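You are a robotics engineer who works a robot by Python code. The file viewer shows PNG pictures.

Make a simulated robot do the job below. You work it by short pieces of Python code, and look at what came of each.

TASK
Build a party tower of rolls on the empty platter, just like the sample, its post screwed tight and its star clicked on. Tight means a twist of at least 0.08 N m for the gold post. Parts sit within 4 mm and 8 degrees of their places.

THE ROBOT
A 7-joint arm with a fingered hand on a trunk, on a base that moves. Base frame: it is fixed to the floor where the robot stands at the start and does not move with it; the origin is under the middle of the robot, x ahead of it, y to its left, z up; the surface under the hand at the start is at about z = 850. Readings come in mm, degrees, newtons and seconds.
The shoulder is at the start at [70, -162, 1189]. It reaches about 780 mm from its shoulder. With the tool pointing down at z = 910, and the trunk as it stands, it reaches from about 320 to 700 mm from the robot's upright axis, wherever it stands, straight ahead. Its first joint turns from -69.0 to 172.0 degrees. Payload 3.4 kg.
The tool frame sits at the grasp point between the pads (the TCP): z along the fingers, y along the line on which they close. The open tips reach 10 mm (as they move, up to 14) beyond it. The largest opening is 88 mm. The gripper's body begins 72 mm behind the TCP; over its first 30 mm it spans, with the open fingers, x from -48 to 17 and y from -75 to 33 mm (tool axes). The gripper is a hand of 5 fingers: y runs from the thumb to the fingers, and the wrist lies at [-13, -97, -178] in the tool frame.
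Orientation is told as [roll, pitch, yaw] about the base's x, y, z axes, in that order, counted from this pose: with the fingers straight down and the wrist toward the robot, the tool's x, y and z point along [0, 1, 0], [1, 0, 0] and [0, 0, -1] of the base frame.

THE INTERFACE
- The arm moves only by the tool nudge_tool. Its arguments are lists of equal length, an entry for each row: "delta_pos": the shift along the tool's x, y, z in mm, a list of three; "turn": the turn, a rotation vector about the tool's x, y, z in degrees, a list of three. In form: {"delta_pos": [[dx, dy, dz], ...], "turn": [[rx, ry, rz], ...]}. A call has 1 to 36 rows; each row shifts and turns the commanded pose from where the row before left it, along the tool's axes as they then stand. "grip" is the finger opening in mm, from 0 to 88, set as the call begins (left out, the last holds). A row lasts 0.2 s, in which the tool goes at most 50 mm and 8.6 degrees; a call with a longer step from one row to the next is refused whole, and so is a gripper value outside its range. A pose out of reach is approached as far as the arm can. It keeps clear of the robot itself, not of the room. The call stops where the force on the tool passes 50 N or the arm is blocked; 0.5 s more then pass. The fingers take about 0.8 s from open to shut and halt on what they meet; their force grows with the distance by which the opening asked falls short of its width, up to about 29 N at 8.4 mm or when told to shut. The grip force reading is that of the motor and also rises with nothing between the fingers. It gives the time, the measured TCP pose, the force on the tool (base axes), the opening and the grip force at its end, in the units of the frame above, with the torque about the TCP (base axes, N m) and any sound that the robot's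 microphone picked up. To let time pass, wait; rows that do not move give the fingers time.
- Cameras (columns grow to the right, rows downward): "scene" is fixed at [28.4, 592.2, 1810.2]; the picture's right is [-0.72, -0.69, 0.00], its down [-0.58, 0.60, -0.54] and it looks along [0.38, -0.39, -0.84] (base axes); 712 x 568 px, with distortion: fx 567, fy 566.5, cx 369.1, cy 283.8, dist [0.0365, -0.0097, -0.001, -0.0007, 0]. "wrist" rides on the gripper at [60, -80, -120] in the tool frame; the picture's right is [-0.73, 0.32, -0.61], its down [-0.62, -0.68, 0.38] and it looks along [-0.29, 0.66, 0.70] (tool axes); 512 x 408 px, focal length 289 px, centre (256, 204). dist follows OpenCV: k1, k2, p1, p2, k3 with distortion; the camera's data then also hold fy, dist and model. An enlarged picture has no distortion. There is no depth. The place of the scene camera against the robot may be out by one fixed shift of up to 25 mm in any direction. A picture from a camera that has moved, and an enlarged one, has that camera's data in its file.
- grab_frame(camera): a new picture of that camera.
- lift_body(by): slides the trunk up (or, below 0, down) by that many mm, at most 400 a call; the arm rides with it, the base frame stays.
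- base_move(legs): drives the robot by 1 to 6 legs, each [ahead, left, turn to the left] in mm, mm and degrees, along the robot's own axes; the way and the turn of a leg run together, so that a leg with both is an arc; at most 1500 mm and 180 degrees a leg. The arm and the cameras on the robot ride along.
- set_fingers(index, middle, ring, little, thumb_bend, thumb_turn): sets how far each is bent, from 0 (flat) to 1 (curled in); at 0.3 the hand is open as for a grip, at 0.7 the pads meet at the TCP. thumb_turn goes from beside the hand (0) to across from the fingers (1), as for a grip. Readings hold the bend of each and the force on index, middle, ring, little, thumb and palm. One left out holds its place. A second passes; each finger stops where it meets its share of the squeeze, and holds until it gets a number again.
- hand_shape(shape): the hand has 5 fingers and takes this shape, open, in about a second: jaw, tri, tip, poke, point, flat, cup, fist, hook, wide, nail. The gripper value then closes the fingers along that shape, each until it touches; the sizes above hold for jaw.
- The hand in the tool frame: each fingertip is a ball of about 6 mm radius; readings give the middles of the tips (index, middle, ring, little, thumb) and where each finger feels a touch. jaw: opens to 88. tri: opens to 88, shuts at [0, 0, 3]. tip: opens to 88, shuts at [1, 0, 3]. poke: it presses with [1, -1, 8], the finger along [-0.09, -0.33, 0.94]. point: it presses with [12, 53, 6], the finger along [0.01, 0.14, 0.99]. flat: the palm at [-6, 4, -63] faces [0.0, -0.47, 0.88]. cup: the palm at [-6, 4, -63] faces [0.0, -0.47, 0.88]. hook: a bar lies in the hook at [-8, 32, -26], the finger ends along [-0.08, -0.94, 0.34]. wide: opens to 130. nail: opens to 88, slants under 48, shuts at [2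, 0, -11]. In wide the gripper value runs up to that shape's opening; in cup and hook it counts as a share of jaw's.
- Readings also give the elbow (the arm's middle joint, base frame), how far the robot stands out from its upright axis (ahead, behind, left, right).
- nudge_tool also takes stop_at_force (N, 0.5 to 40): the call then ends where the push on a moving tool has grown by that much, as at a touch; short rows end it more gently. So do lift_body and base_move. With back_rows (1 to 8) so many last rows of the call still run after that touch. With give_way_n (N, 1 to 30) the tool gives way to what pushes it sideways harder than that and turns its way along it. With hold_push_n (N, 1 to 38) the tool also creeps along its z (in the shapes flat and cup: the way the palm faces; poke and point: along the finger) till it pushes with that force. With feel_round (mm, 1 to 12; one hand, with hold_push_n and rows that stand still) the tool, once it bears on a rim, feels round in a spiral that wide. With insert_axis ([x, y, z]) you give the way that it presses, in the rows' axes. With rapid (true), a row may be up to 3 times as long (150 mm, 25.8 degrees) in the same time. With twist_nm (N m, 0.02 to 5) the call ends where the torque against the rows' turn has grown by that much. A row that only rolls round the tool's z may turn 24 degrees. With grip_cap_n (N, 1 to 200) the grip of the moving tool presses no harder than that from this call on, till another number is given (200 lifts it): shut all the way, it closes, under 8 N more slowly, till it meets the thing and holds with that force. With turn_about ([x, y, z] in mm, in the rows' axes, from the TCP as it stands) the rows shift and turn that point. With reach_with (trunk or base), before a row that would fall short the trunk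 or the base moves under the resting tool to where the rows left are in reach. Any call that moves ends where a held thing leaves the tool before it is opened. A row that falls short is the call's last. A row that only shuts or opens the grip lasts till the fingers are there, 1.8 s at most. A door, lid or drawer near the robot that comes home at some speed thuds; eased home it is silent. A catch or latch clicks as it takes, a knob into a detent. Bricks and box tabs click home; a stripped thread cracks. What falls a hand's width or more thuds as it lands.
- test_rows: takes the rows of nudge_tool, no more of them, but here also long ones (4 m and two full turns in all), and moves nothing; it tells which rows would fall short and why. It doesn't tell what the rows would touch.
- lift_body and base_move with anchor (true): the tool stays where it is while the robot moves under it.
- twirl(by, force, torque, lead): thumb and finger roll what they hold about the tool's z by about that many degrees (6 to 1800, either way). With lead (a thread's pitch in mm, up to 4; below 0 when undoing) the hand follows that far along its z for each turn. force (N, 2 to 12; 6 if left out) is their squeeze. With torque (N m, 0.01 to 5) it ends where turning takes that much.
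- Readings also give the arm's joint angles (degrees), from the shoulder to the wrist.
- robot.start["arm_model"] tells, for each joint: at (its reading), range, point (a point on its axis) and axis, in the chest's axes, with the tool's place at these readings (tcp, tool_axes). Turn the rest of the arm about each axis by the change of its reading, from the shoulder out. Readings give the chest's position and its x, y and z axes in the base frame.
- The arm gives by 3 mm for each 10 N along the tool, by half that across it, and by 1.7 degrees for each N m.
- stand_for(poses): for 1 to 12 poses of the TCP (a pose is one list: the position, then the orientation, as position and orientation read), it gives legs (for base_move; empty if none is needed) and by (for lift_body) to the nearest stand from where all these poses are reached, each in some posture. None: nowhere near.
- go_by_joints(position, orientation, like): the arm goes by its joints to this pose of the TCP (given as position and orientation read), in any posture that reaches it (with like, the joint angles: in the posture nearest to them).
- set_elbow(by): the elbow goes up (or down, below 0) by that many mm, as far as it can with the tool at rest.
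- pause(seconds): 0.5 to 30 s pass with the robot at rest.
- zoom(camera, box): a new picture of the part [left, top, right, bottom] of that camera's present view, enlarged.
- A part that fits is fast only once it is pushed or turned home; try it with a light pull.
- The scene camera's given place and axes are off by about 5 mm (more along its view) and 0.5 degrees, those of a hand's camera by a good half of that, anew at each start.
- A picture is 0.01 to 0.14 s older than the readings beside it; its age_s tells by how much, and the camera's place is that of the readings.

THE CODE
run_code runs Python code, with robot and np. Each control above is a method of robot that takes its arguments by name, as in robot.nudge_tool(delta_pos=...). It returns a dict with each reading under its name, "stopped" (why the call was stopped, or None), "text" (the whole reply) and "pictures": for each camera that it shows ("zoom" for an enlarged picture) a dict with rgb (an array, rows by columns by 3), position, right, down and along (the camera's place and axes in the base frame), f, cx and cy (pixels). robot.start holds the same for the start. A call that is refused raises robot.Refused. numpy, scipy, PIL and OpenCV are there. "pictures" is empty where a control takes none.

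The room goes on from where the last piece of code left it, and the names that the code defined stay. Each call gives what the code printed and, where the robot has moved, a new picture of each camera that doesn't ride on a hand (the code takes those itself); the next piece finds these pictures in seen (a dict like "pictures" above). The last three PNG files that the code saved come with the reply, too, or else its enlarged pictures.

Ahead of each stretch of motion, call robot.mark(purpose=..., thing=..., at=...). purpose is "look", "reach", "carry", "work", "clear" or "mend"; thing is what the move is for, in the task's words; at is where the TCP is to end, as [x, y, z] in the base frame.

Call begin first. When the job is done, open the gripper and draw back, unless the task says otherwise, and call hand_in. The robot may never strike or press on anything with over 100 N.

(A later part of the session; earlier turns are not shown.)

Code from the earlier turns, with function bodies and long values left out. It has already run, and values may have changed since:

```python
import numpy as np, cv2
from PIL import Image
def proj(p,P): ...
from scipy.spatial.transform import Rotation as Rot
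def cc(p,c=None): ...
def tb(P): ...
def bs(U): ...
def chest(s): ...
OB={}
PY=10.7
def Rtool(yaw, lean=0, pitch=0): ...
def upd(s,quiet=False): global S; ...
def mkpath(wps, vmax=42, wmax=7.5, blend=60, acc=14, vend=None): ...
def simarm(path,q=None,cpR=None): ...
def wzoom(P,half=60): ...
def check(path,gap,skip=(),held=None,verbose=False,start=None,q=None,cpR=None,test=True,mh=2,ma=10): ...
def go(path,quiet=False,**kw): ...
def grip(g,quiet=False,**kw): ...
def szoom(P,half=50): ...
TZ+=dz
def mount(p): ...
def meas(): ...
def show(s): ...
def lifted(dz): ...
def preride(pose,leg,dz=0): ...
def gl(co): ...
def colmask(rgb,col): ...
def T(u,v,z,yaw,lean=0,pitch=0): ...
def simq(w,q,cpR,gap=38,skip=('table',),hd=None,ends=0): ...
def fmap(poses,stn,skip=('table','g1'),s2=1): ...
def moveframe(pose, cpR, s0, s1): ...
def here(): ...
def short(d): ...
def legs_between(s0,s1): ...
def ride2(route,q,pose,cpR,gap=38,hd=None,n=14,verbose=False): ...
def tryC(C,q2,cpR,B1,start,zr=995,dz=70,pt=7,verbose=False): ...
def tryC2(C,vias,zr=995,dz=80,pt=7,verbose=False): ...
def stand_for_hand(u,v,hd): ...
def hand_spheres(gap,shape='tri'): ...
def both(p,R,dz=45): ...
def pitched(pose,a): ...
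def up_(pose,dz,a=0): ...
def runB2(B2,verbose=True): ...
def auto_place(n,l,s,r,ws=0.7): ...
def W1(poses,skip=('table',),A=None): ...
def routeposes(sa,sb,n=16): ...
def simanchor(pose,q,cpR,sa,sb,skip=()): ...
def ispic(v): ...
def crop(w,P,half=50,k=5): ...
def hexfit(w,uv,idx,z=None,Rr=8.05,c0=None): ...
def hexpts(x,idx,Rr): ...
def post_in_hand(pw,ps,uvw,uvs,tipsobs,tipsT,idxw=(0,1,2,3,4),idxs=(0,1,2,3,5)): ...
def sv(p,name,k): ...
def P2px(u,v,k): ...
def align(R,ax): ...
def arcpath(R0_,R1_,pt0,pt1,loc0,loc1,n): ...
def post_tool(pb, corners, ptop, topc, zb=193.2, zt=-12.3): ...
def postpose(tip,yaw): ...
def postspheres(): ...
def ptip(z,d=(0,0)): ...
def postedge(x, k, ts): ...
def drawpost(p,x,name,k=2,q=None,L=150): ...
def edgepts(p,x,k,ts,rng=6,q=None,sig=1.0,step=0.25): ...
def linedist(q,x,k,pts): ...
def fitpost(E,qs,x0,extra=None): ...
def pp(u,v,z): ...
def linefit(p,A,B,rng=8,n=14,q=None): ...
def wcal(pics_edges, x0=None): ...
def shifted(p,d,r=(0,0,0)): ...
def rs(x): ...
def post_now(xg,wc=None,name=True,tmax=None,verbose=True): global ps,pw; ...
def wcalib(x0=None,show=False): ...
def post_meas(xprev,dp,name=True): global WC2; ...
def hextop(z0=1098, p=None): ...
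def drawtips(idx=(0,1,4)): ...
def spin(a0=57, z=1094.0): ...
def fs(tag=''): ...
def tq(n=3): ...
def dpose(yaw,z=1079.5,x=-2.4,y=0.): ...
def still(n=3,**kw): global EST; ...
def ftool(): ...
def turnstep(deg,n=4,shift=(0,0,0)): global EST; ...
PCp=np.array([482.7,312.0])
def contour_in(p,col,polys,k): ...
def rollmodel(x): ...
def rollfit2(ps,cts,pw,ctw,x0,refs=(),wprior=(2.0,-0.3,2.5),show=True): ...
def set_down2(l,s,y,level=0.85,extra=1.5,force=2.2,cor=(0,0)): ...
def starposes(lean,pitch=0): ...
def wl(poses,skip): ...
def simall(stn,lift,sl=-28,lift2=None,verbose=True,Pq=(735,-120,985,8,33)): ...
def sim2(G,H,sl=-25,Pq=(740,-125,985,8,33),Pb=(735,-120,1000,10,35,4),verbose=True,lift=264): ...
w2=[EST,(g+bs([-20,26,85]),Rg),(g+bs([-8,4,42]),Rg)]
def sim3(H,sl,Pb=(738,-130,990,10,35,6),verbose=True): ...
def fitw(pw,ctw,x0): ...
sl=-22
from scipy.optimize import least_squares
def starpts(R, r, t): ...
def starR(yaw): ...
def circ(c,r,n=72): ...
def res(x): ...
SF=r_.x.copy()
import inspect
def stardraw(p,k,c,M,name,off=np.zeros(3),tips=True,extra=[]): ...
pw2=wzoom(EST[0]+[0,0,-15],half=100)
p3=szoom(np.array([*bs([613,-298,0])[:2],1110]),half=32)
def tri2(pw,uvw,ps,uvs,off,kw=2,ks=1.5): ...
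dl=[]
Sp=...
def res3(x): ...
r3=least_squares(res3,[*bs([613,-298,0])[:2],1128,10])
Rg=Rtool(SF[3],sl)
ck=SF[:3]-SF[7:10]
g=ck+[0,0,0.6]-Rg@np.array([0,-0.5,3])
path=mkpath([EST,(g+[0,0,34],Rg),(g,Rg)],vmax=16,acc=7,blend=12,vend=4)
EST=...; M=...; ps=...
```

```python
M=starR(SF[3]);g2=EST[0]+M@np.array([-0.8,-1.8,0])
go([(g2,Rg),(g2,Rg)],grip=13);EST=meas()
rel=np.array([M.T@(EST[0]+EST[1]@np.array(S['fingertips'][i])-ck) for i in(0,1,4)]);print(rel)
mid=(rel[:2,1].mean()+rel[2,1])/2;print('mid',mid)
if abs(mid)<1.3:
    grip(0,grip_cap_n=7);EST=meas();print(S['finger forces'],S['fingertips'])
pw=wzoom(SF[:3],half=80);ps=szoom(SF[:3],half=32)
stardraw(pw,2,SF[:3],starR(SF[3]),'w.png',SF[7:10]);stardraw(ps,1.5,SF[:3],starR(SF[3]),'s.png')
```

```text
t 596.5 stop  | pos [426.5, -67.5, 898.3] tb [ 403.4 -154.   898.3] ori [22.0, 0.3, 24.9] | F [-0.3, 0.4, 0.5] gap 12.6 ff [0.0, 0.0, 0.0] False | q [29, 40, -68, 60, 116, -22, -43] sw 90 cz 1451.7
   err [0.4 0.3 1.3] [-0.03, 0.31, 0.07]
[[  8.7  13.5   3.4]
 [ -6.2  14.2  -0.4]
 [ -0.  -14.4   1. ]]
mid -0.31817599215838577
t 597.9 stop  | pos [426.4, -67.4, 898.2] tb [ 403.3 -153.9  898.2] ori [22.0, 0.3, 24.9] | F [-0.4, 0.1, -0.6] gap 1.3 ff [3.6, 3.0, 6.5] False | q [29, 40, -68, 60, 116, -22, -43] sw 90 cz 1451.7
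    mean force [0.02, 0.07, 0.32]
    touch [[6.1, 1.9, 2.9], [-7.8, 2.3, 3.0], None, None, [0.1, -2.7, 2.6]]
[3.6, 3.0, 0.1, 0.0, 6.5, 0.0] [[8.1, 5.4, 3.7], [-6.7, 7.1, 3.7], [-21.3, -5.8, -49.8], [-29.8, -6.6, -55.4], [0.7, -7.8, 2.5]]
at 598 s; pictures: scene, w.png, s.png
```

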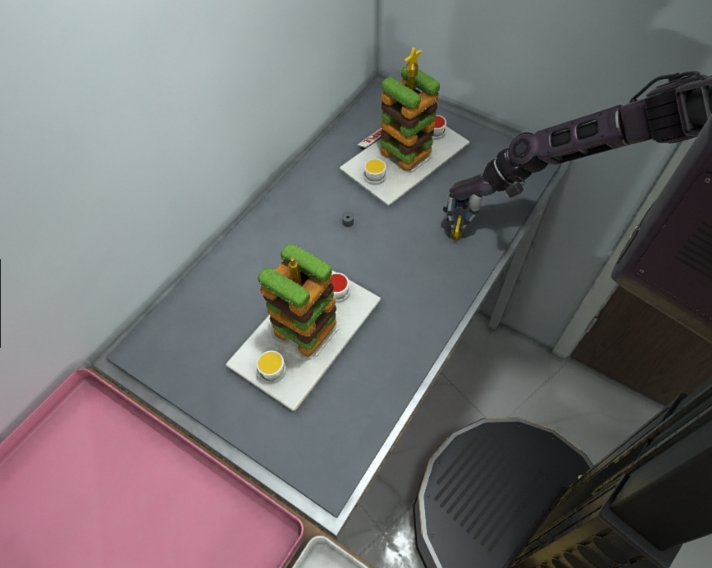

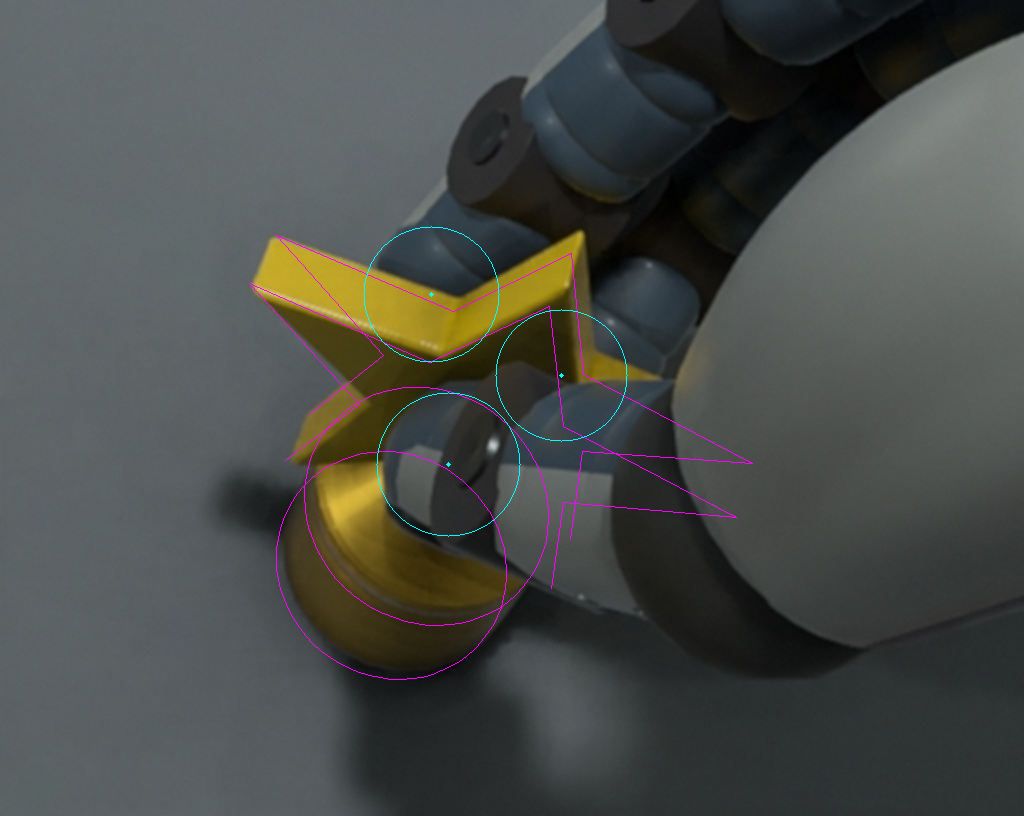

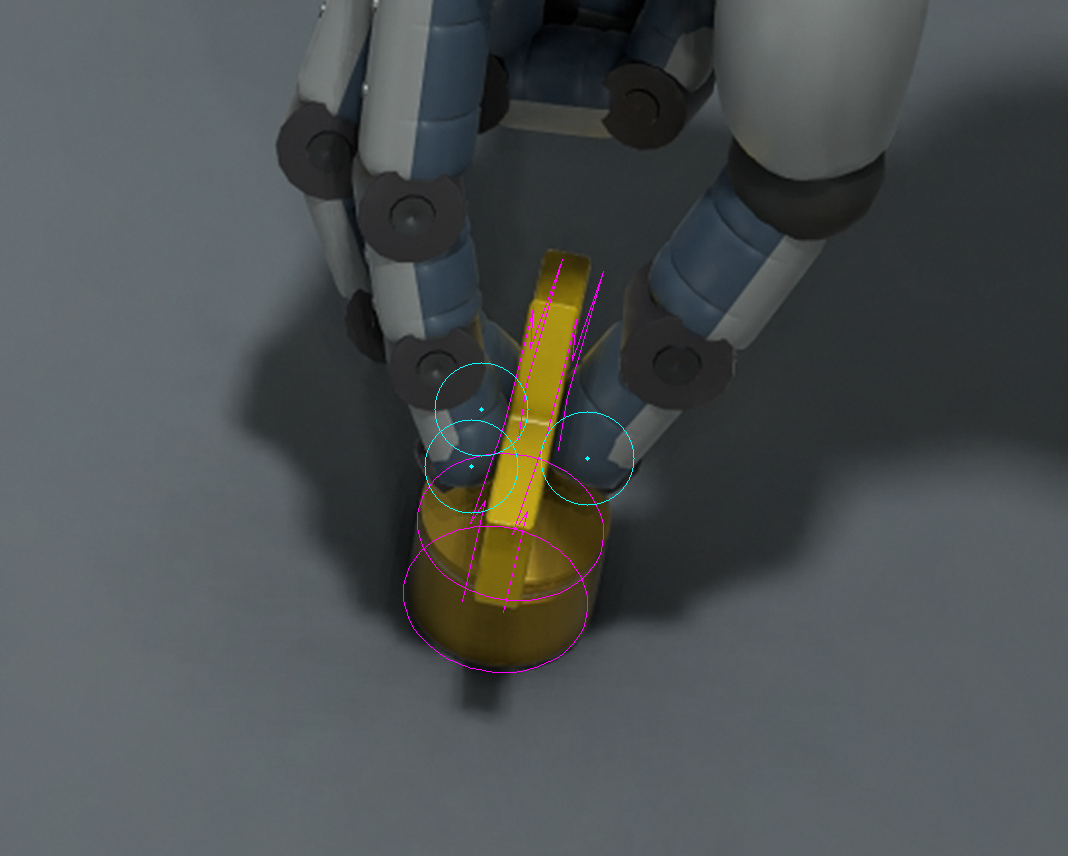

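```python
s=still(2,grip_cap_n=20);show(s);print(S['finger forces'],S['fingertips'])
pw=wzoom(SF[:3],half=80);ps=szoom(SF[:3],half=32);sv(pw,'w.png',2);sv(ps,'s.png',1.5)
```

```text
t 598.8 stop  | pos [426.6, -67.5, 898.3] tb [ 403.5 -154.   898.3] ori [22.1, 0.2, 24.9] | F [-0.6, -0.1, -0.1] gap 1.3 ff [12.0, 8.6, 20.6] False | q [29, 40, -68, 60, 116, -22, -43] sw 90 cz 1451.7
    mean force [0.0, 0.24, 0.1]
    touch [[7.7, 3.3, 3.2], [-10.9, 2.0, 1.9], None, None, [-0.1, -4.2, 1.7]]
[12.0, 8.6, 0.0, 0.1, 20.6, 0.0] [[8.1, 5.4, 3.7], [-10.3, 5.0, 2.6], [-20.3, -4.6, -53.4], [-30.7, -5.1, -57.9], [0.8, -7.4, 1.8]]
at 599 s; pictures: scene, w.png, s.png
```

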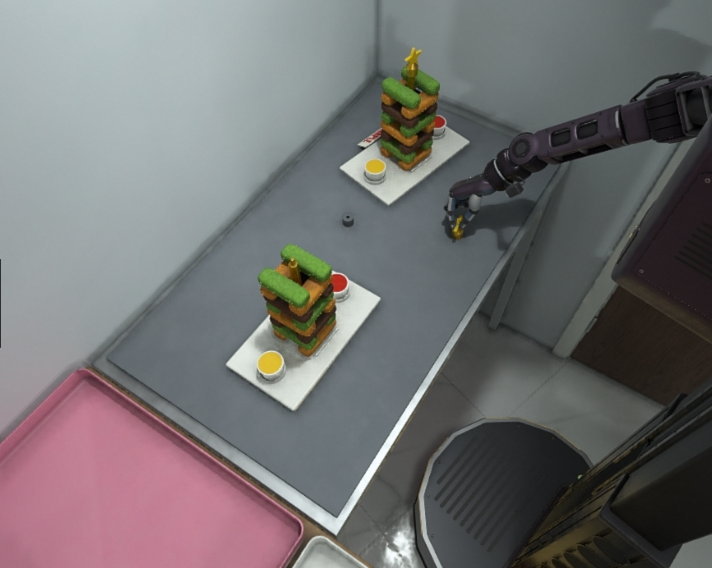

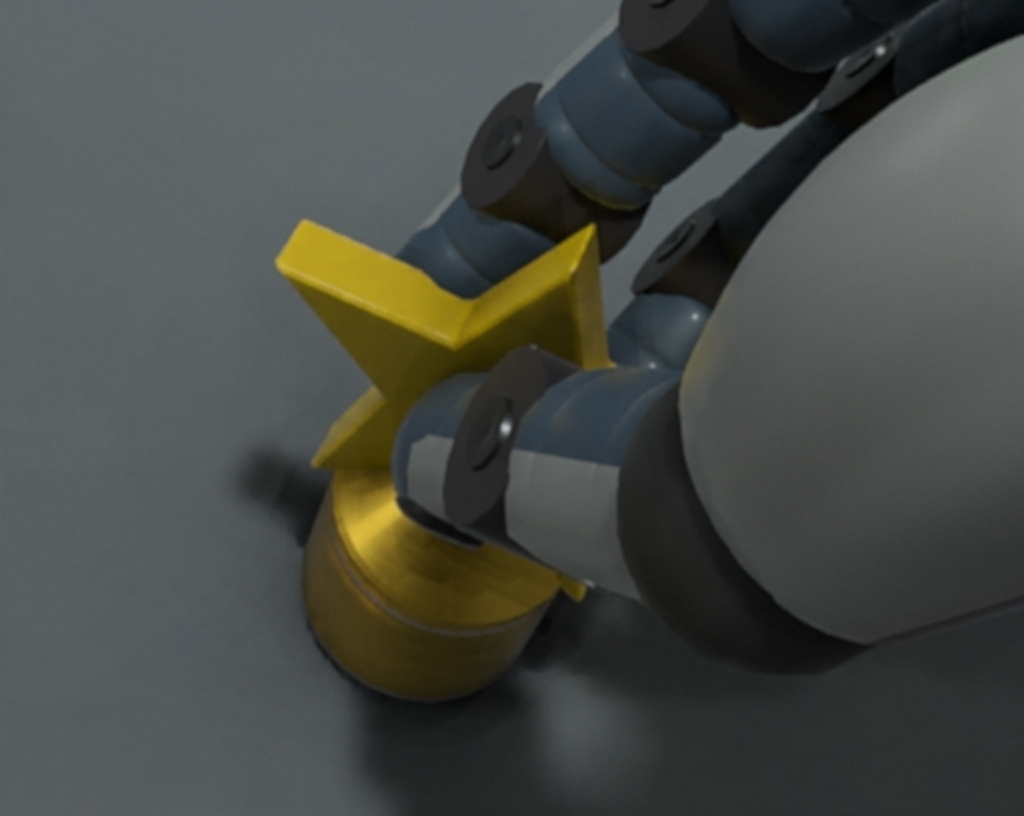

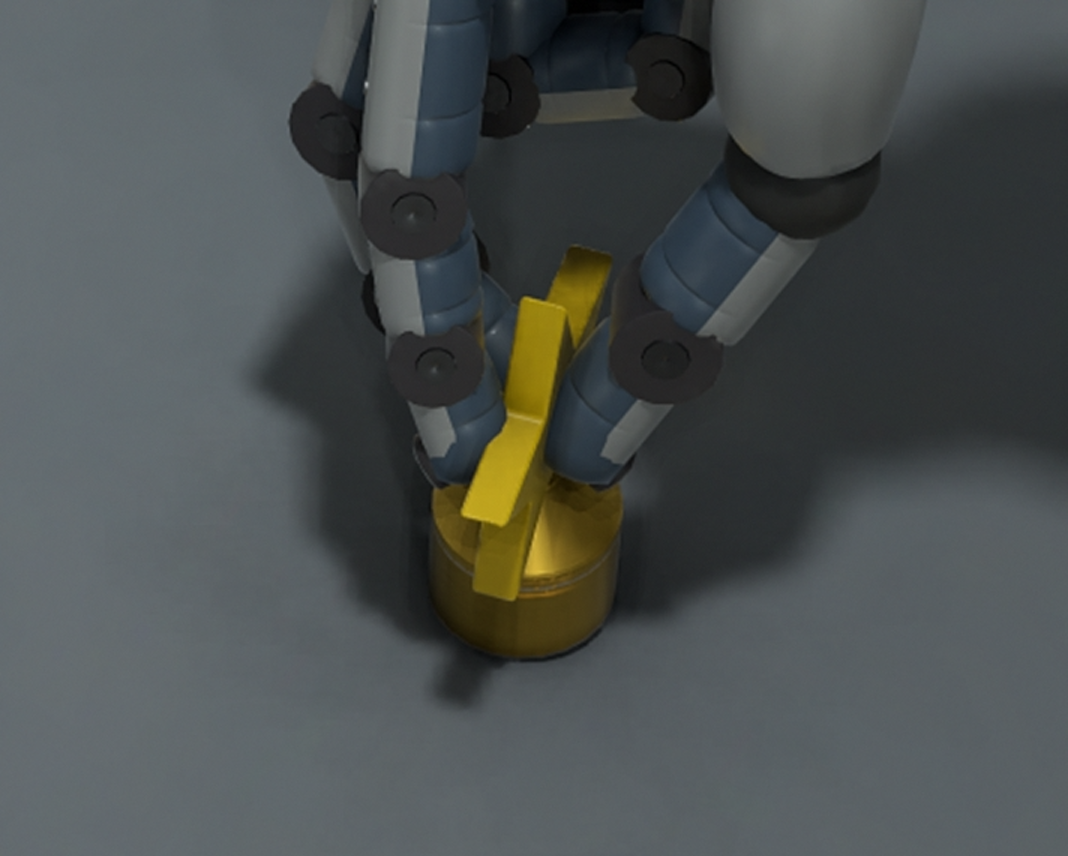

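```python
HS=SF[2]-TZ;RC=SF[10]
def starfit(views,c0,M0,off0,offw=0.5,shape=None):
    # views: (pic,k,corner dict,cap-bottom points,is_wrist); returns centre (scene frame), axes, wrist offset
    d=starpts(*SF[4:7])
    def f(x):
        c=x[:3];M=Rot.from_rotvec(np.radians(x[3:6])).as_matrix()@M0;e=[]
        for p,k,cor,cap,isw in views:
            q=cc(p);o=x[6:9] if isw else 0
            for n,uv in cor.items(): e+=list(proj(q,c+M@d[n]-o)[0]-((np.array(uv)+.5)/k-.5))
            if len(cap):
                C=proj(q,c-o+circ([0,0,-HS+0.3],RC,240)@M.T).astype(np.float32)
                for uv in cap: e.append(cv2.pointPolygonTest(C.reshape(-1,1,2),tuple(((np.array(uv)+.5)/k-.5).tolist()),True))
        return np.r_[e,(x[6:9]-off0)/offw]
    r=least_squares(f,np.r_[c0,0,0,0,off0],diff_step=None,x_scale=1,jac=lambda x:np.array([(f(x+h)-f(x-h))/0.04 for h in 0.02*np.eye(9)]).T,loss='soft_l1')
    x=r.x;M=Rot.from_rotvec(np.radians(x[3:6])).as_matrix()@M0
    print('centre',x[:3],'axis tilt xy deg',np.degrees(M[:2,2]),'yaw',round(np.degrees(np.arctan2(M[1,1],M[0,1])),1),'off',x[6:9],'rms',np.std(r.fun).round(2),'max',np.abs(r.fun).max().round(1))
    return x[:3],M,x[6:9]
Wc={'arm+t':(276,264),'arm+f':(303,219),'iv+t':(455,348),'iv+f':(471,300),'topt':(572,278),'topf':(595,224),'iw+t':(387,400),'leg+t':(310,465),'leg-t':(581,601)}
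Sc={'arm+f':(461,515),'arm+t':(505,526),'iv+f':(505,415),'iv+t':(544,421),'topf':(523,297),'topt':(567,310),'arm-f':(569,245),'arm-t':(612,256),'leg+f':(472,591),'leg+t':(516,600)}
capW=[(303,575),(312,622),(345,668),(390,693),(430,700),(480,690),(515,662)];capS=[(429,590),(445,627),(480,651),(525,659),(570,650),(602,626)]
c,M,off=starfit([(pw,2,Wc,capW,True),(ps,1.5,Sc,capS,False)],SF[:3],starR(SF[3]),SF[7:10])
cH=EST[1].T@(c-off-EST[0]);MH=EST[1].T@M;print('in hand',cH,MH.round(3).tolist())
for i in(0,1,4): print('touch in star',MH.T@(np.array(S['touch'][i])-cH),'tip',MH.T@(np.array(S['fingertips'][i])-cH))
stardraw(pw,2,c,M,'w.png',off);stardraw(ps,1.5,c,M,'s.png')
```

```text
centre [427.3 -70.  896.2] axis tilt xy deg [2.7 3.8] yaw 22.3 off [ 0.8 -1.   0.4] rms 1.13 max 4.1
in hand [-1.5 -0.5  2.1] [[0.908, -0.064, 0.414], [0.04, 0.997, 0.066], [0.417, 0.043, -0.908]]
touch in star [9.  3.2 3. ] tip [9.6 5.3 2.9]
touch in star [-8.5  3.1 -3.6] tip [-7.5  6.  -3.8]
touch in star [ 1.  -3.8  0.7] tip [ 1.7 -7.1  0.7]
at 599 s; pictures: w.png, s.png
```

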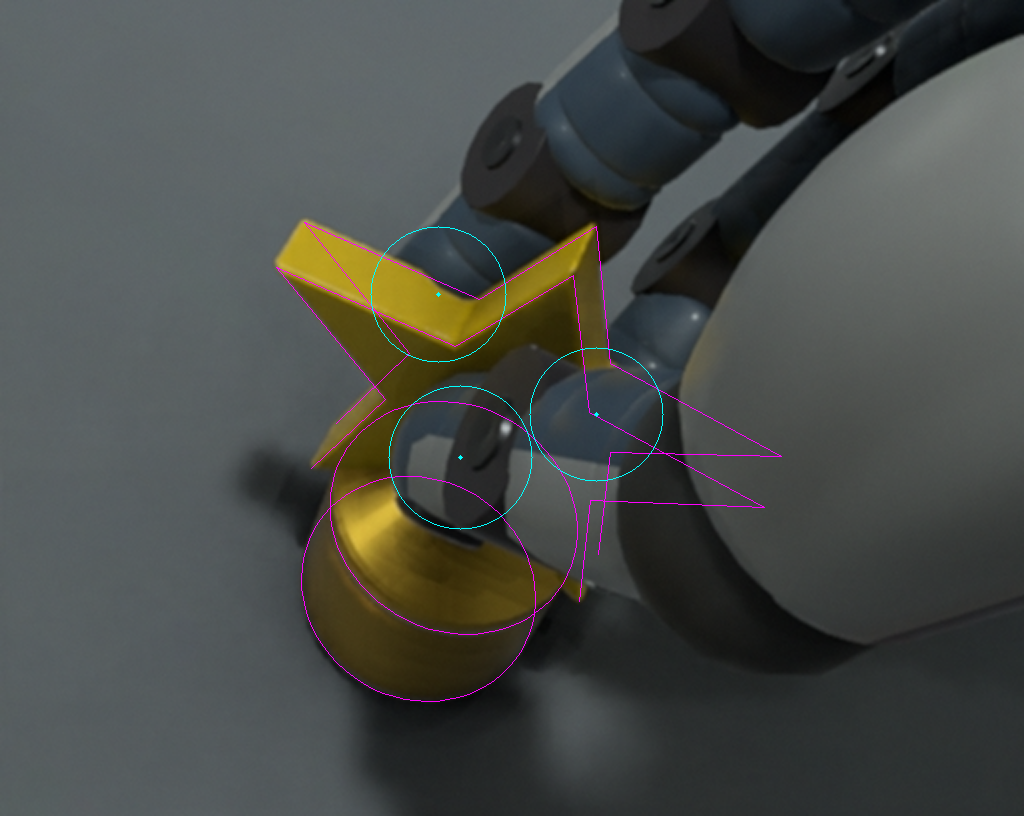

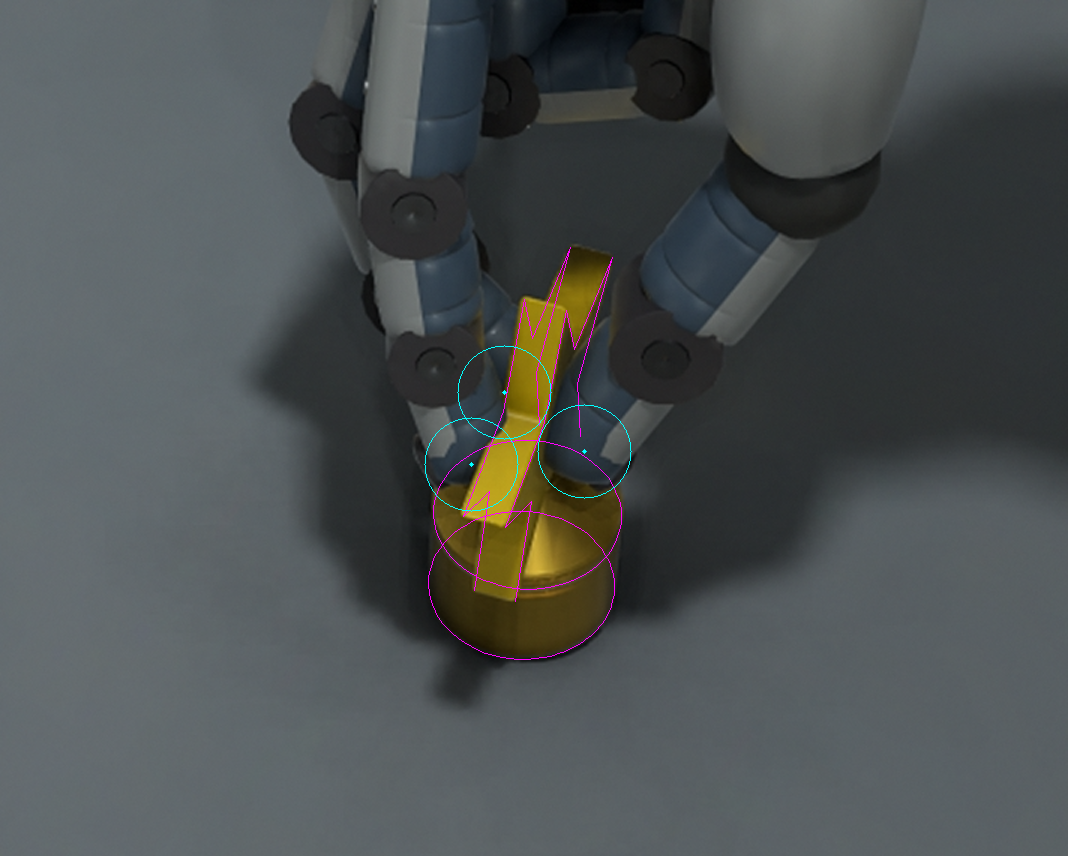

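```python
s=upd(robot.pause(seconds=1.0));print(S['fingertips'])
pw_b=wzoom(SF[:3],half=80)
def starmask(p):
    h=cv2.cvtColor(p['rgb'],cv2.COLOR_RGB2HSV);return (h[...,0]>12)&(h[...,0]<35)&(h[...,1]>110)
a,b=starmask(pw),starmask(pw_b);print(a.sum(),b.sum(),(a^b).sum(),np.argwhere(a).mean(0)-np.argwhere(b).mean(0))
PK=np.array([481.6,311.6])
def placepose(zb,cH,MH,xy=PK,yaw=PY):
    Rp=starR(yaw)@MH.T;bH=cH+MH@np.array([0,0,-HS]);return (np.array([*xy,zb])-Rp@bH,Rp)
hv=placepose(1108+14,cH,MH);print(hv[0],tb(hv[0]),np.degrees(np.arccos(-hv[1][2,2])))
heldS=np.array([[*(cH+MH@np.array(v)),r] for v,r in [((0,0,-HS+8),13),((0,0,15),8),((16,0,5),7),((-16,0,5),7)]])
w=[EST,lifted(55),T(470,0,1075,8,sl),(hv[0]+bs([-12,-62,0])+[0,0,14],hv[1]),(hv[0]+[0,0,10],hv[1]),hv]
path=mkpath(w,blend=40,vmax=34,acc=9,vend=4)
check(path,2,skip=('star',),held=heldS,verbose=True)
w2=mkpath([hv,placepose(1088,cH,MH)],vmax=8);check(w2,2,skip=('star',),start=hv,q=simarm(path)[-1][0],cpR=chest(S))
```

```text
t 599.8 stop  | pos [426.5, -67.3, 898.2] tb [ 403.5 -153.8  898.2] ori [22.0, 0.3, 24.9] | F [1.4, -1.0, -0.1] gap 1.0 ff [11.7, 9.2, 20.9] False | q [29, 40, -68, 60, 116, -22, -43] sw 90 cz 1451.7
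    mean force [-0.11, -0.17, 0.21]
    touch [[7.7, 2.0, 2.7], [-11.5, 2.2, 1.7], None, None, [-1.3, -4.0, 2.2]]
[[8.3, 5.4, 3.1], [-10.3, 5.0, 2.6], [-21.3, -4.2, -55.8], [-30.7, -5.1, -57.9], [-0.3, -6.8, 2.3]]
18953 18591 2960 [0.8 3.7]
[ 481.8  312.2 1158.8] [ 535.8  206.1 1158.8] 24.75688427278567
Traceback (most recent call last):
  File "code305", line 13, in <module>
    check(path,2,skip=('star',),held=heldS,verbose=True)
    ~~~~~^^^^^^^^^^^^^^^^^^^^^^^^^^^^^^^^^^^^^^^^^^^^^^^
  File "code39", line 4, in check
    h=clear(hs_world(p,R,gap),skip);a=clear(arm_spheres(qq,cp,cR),[k for k in skip if k=='post']);hw.append((*h,i));aw.append((*a,i))
            ~~~~~~~~^^^^^^^^^
  File "code15", line 80, in hs_world
    S=hand_spheres(gap);S[:,:3]=p+S[:,:3]@R.T;return S
  File "code150", line 3, in hand_spheres
    t=gap/2+6;kn=max(t+5,44+(gap-38)*0.2);S_=[list(h) for h in HS[:9]]
                                                               ~~^^^^
IndexError: invalid index to scalar variable.
at 600 s; pictures: scene, 1273_zoom.png
```

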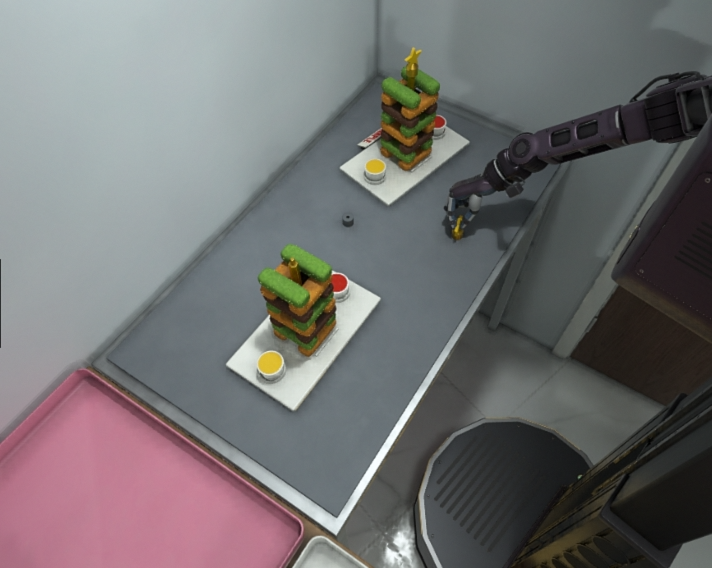

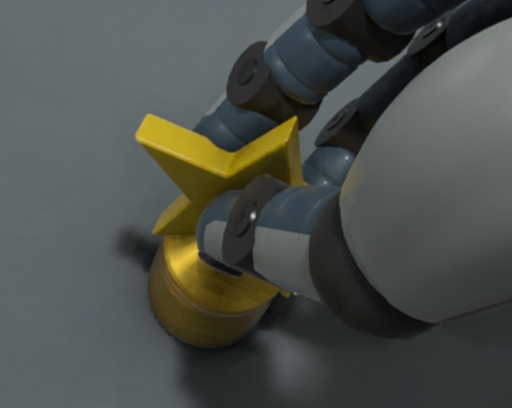

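```python
import linecache,re
L14=linecache.getlines('code14');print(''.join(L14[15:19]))
HST=SF[2]-TZ
circ3=circ
srcs={n:inspect.getsource(globals()[n]) for n in('stardraw','starfit','placepose')}
def _ex(src,name):
    linecache.cache[name]=(len(src),None,src.splitlines(True),name);exec(compile(src,name,'exec'),globals())
for n,sx in srcs.items(): _ex(re.sub(r'\bHS\b','HST',sx).replace('circ(','circ3('),'fix_'+n)
_ex(''.join(L14[15:17]) if L14[17].startswith((' ','\t'))==False else ''.join(L14[15:18]),'fix_circ')
_ex(L14[18],'fix_HS');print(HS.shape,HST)
check(path,2,skip=('star',),held=heldS,verbose=True)
w2=mkpath([hv,placepose(1088,cH,MH)],vmax=8);check(w2,2,skip=('star',),start=hv,q=simarm(path)[-1][0],cpR=chest(S))
```

```text
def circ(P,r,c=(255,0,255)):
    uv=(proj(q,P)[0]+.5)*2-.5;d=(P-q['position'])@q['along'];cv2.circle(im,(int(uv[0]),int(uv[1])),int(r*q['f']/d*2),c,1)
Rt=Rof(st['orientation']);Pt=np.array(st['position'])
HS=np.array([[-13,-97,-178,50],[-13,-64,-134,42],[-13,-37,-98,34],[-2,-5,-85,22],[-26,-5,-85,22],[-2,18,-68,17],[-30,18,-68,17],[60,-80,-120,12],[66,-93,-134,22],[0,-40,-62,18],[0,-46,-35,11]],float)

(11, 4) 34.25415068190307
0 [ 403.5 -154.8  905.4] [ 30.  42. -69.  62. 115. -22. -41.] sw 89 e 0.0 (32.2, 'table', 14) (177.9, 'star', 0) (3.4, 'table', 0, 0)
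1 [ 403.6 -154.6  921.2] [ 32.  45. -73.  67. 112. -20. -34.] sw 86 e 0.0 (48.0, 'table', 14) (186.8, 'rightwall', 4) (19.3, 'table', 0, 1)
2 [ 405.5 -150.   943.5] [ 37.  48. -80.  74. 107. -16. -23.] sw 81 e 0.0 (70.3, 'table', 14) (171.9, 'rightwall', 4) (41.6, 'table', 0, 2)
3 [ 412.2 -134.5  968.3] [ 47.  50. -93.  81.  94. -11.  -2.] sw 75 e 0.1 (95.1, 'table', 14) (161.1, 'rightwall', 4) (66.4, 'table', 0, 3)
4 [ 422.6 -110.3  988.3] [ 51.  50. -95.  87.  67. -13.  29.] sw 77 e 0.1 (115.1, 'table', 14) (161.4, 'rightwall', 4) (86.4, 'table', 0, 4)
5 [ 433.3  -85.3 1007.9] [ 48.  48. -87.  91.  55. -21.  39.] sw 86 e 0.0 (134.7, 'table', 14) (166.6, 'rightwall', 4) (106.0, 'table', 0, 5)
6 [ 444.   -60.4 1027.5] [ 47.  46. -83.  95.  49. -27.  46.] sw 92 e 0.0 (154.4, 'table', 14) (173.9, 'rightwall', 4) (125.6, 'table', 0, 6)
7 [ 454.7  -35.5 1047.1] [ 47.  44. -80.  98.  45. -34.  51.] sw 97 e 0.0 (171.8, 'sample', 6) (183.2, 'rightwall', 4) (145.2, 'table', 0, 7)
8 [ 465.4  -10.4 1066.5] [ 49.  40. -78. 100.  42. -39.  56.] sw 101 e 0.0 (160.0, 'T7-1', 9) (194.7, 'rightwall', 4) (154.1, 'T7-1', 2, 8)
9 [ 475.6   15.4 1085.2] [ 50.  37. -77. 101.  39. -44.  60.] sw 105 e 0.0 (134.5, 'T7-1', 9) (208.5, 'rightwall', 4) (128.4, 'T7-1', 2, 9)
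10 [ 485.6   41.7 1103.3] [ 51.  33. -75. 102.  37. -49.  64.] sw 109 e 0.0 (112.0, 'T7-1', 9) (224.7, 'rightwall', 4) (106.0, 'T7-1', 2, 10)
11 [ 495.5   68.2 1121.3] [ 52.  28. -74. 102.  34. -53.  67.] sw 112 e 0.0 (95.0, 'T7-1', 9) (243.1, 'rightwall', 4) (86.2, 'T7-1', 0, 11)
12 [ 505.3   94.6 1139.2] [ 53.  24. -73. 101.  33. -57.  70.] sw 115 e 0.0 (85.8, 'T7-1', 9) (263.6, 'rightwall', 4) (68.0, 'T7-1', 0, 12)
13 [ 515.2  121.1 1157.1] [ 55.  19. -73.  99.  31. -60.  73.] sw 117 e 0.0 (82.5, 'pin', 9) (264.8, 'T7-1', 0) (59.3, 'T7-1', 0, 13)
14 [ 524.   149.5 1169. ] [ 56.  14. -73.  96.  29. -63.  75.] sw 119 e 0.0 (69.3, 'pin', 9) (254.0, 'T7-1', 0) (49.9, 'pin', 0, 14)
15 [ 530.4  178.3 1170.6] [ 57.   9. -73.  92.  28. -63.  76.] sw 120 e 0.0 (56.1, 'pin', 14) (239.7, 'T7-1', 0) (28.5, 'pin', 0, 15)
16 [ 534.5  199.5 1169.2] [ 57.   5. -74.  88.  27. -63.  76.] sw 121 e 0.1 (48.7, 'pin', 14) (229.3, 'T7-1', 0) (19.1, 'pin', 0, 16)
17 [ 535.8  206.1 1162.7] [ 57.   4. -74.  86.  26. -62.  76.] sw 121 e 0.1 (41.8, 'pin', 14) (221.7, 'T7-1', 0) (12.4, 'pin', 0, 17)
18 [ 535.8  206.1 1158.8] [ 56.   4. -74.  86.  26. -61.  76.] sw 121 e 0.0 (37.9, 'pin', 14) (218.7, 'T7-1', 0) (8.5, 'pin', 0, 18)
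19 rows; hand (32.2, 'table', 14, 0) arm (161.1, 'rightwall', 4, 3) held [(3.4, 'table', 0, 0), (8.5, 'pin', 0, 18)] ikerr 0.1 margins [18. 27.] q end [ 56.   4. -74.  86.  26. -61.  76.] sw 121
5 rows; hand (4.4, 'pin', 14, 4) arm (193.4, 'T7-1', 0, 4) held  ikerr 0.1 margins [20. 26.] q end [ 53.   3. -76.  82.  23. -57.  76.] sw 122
at 600 s; pictures: scene
```

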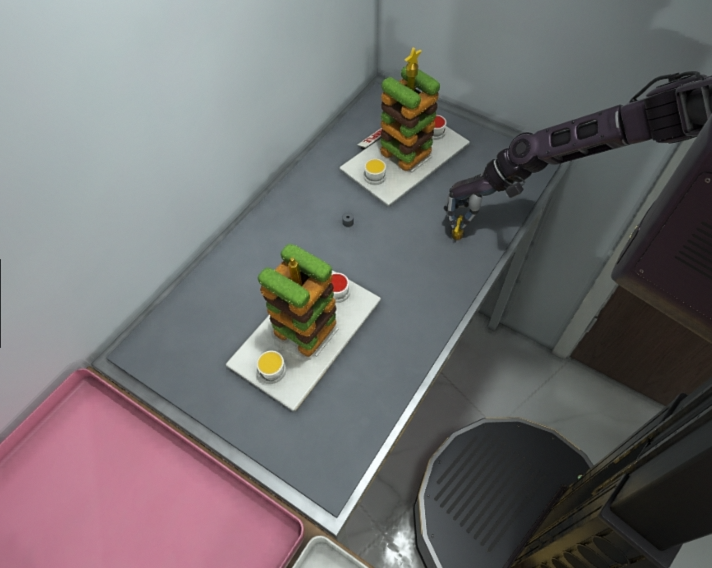

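```python
pin_ref=szoom(np.array([*PCp[:2],1105.]),half=30)
hv=placepose(1108+24,cH,MH)
w=[EST,lifted(55),T(470,0,1080,8,sl),(hv[0]+bs([-12,-66,0])+[0,0,4],hv[1]),hv]
path=mkpath(w,blend=40,vmax=34,acc=8,vend=4)
if check(path,2,skip=('star',),held=heldS):
    robot.mark(purpose='carry',thing='star',at=placepose(1094,cH,MH)[0].round(1).tolist())
    go(path);EST=meas();print(S['fingertips'])
    pw=wzoom(EST[0]+[0,0,-32],half=80);ps=szoom(EST[0]+[0,0,-34],half=42);sv(pw,'w.png',2);sv(ps,'s.png',1.5);sv(pin_ref,'ref.png',1.5)
```

```text
19 rows; hand (31.5, 'table', 14, 0) arm (160.2, 'rightwall', 4, 4) held [(2.7, 'table', 0, 0), (17.0, 'table', 0, 1)] ikerr 0.3 margins [18. 27.] q end [ 57.   4. -74.  87.  26. -63.  76.] sw 122
t 604.2 stop  | pos [482.4, 312.9, 1166.2] tb [ 536.6  206.7 1166.2] ori [24.4, -3.8, 12.7] | F [0.2, 0.4, -0.2] gap 0.2 ff [11.3, 8.5, 19.6] False | q [58, 4, -75, 86, 27, -62, 78] sw 120 cz 1450.9
    touch [[5.5, 0.9, 3.5], [-5.2, 2.3, 2.4], None, None, [-0.2, -3.4, 3.0]]
   err [ 0.9  0.8 -1.7] [-0.04, -0.03, -0.16]
[[6.1, 3.9, 3.1], [-4.9, 5.6, 1.1], [-21.3, -4.2, -55.8], [-30.7, -5.1, -57.9], [0.6, -7.7, 1.8]]
at 604 s; pictures: scene, w.png, s.png, ref.png
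```

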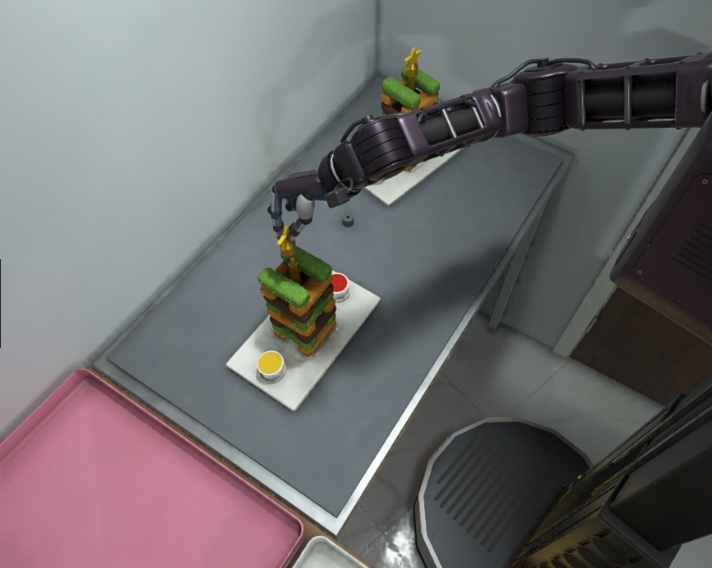

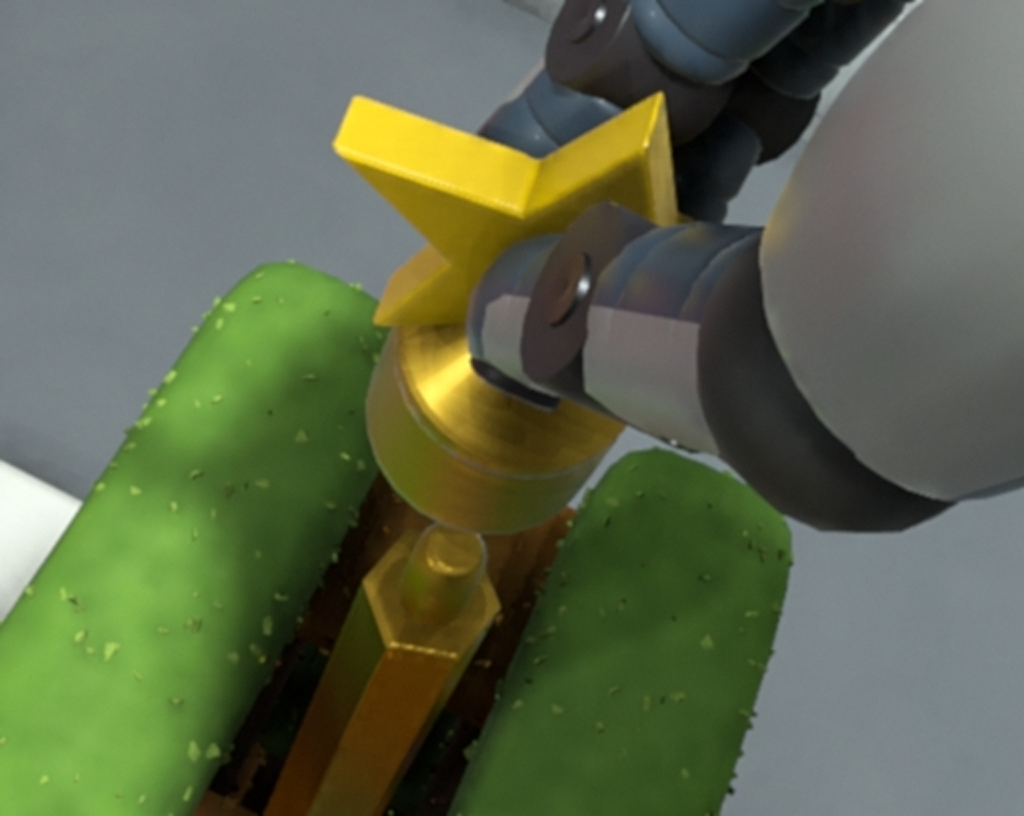

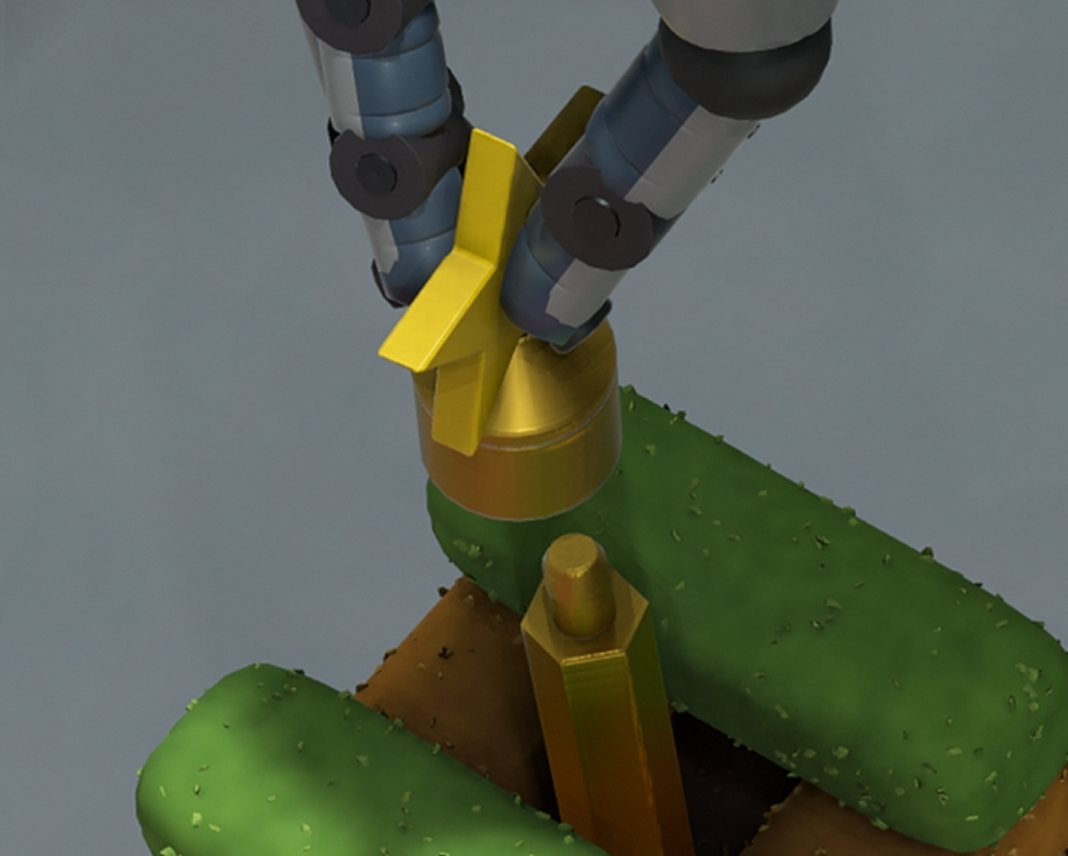

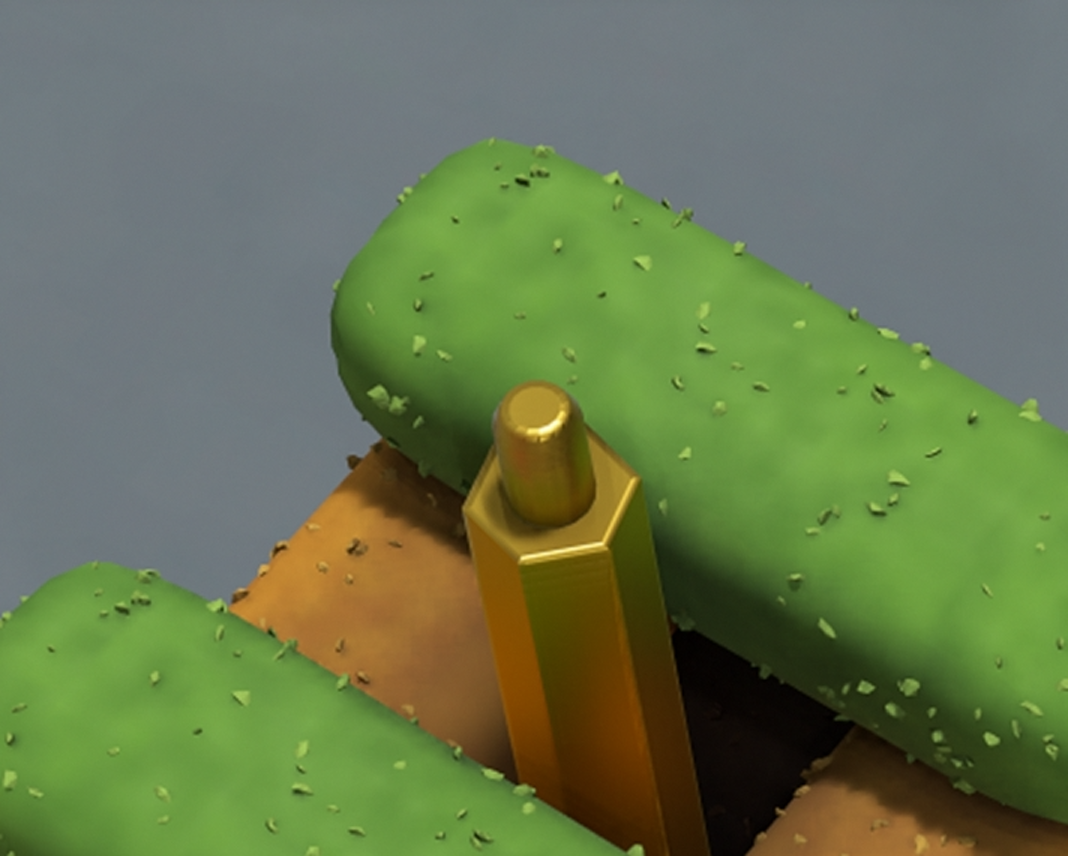

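```python
Wc={'arm+t':(333,146),'arm+f':(356,96),'iv+t':(524,215),'iv+f':(539,161),'topt':(647,147),'topf':(662,91),'iw+t':(450,264),'leg+t':(374,323)}
capW=[(366,410),(376,458),(405,500),(445,524),(490,532),(535,525),(567,503)]
Sc={'arm+f':(378,353),'arm+t':(420,372),'iv+f':(455,249),'iv+t':(496,264),'topf':(474,127),'topt':(515,147),'arm-f':(585,85),'leg+f':(432,438),'leg+t':(474,456),'iw+t':(485,352)}
capS=[(422,460),(440,490),(475,513),(520,521),(565,512),(600,490),(620,455)]
def px2(uv,k): return (np.array(uv,float)+.5)/k-.5
def postfit(pw,hw,pinw,ps,hs,pins,off):
    def f(x):
        c=x[:3];e=[]
        a=np.radians(x[3]+60*np.arange(6));V=c+np.c_[x[4]*np.cos(a),x[4]*np.sin(a),np.zeros(6)]
        for p,k,H,pin,o in((pw,2,hw,pinw,off),(ps,1.5,hs,pins,0)):
            U=proj(cc(p),V-o)
            for uv in H: d=U-px2(uv,k);e+=list(d[np.argmin(np.linalg.norm(d,axis=1))])
            if pin is not None: e+=list(proj(cc(p),c+[0,0,x[5]]-o)[0]-px2(pin,k))
        return np.r_[e,(x[5]-14)*0.3]
    r=min((least_squares(f,[*PCp[:2],1094,a0,8,14]) for a0 in(0,20,40)),key=lambda r:r.cost);print('post',r.x,'rms',np.std(r.fun).round(2));return r.x
for ow in(0.5,3):
    c,M,off=starfit([(pw,2,Wc,capW,True),(ps,1.5,Sc,capS,False)],EST[0]+EST[1]@cH+[1,0,3],EST[1]@MH,np.array([1.5,0,3]),ow)
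    PF=postfit(pw,[(363,581),(387,645),(459,656),(500,607)],(451,550),ps,[(521,626),(564,661),(625,652),(649,604)],(574,551),off)
    bot=c+M@[0,0,-HST];print('cap bottom - pin top',bot-PF[:3]-[0,0,PF[5]])
ex=[circ3(PF[:3]+[0,0,PF[5]],4),circ3(PF[:3],4)]
stardraw(pw,2,c,M,'w.png',off,extra=ex);stardraw(ps,1.5,c,M,'s.png',extra=ex)
```

```text
centre [ 481.5  313.8 1167.4] axis tilt xy deg [-2.6 -2.8] yaw 17.5 off [-0.2  0.2  2.8] rms 0.79 max 3.3
post [ 482.1  312.  1094.5   57.     7.8   13. ] rms 0.98
cap bottom - pin top [ 0.9  3.5 25.7]
centre [ 480.   314.6 1169.5] axis tilt xy deg [-2.7 -2.8] yaw 17.5 off [-1.5  1.1  4.8] rms 0.61 max 1.7
post [ 480.7  312.9 1096.9   -3.1    7.8   12.9] rms 0.99
cap bottom - pin top [ 1.   3.5 25.5]
at 604 s; pictures: w.png, s.png
```

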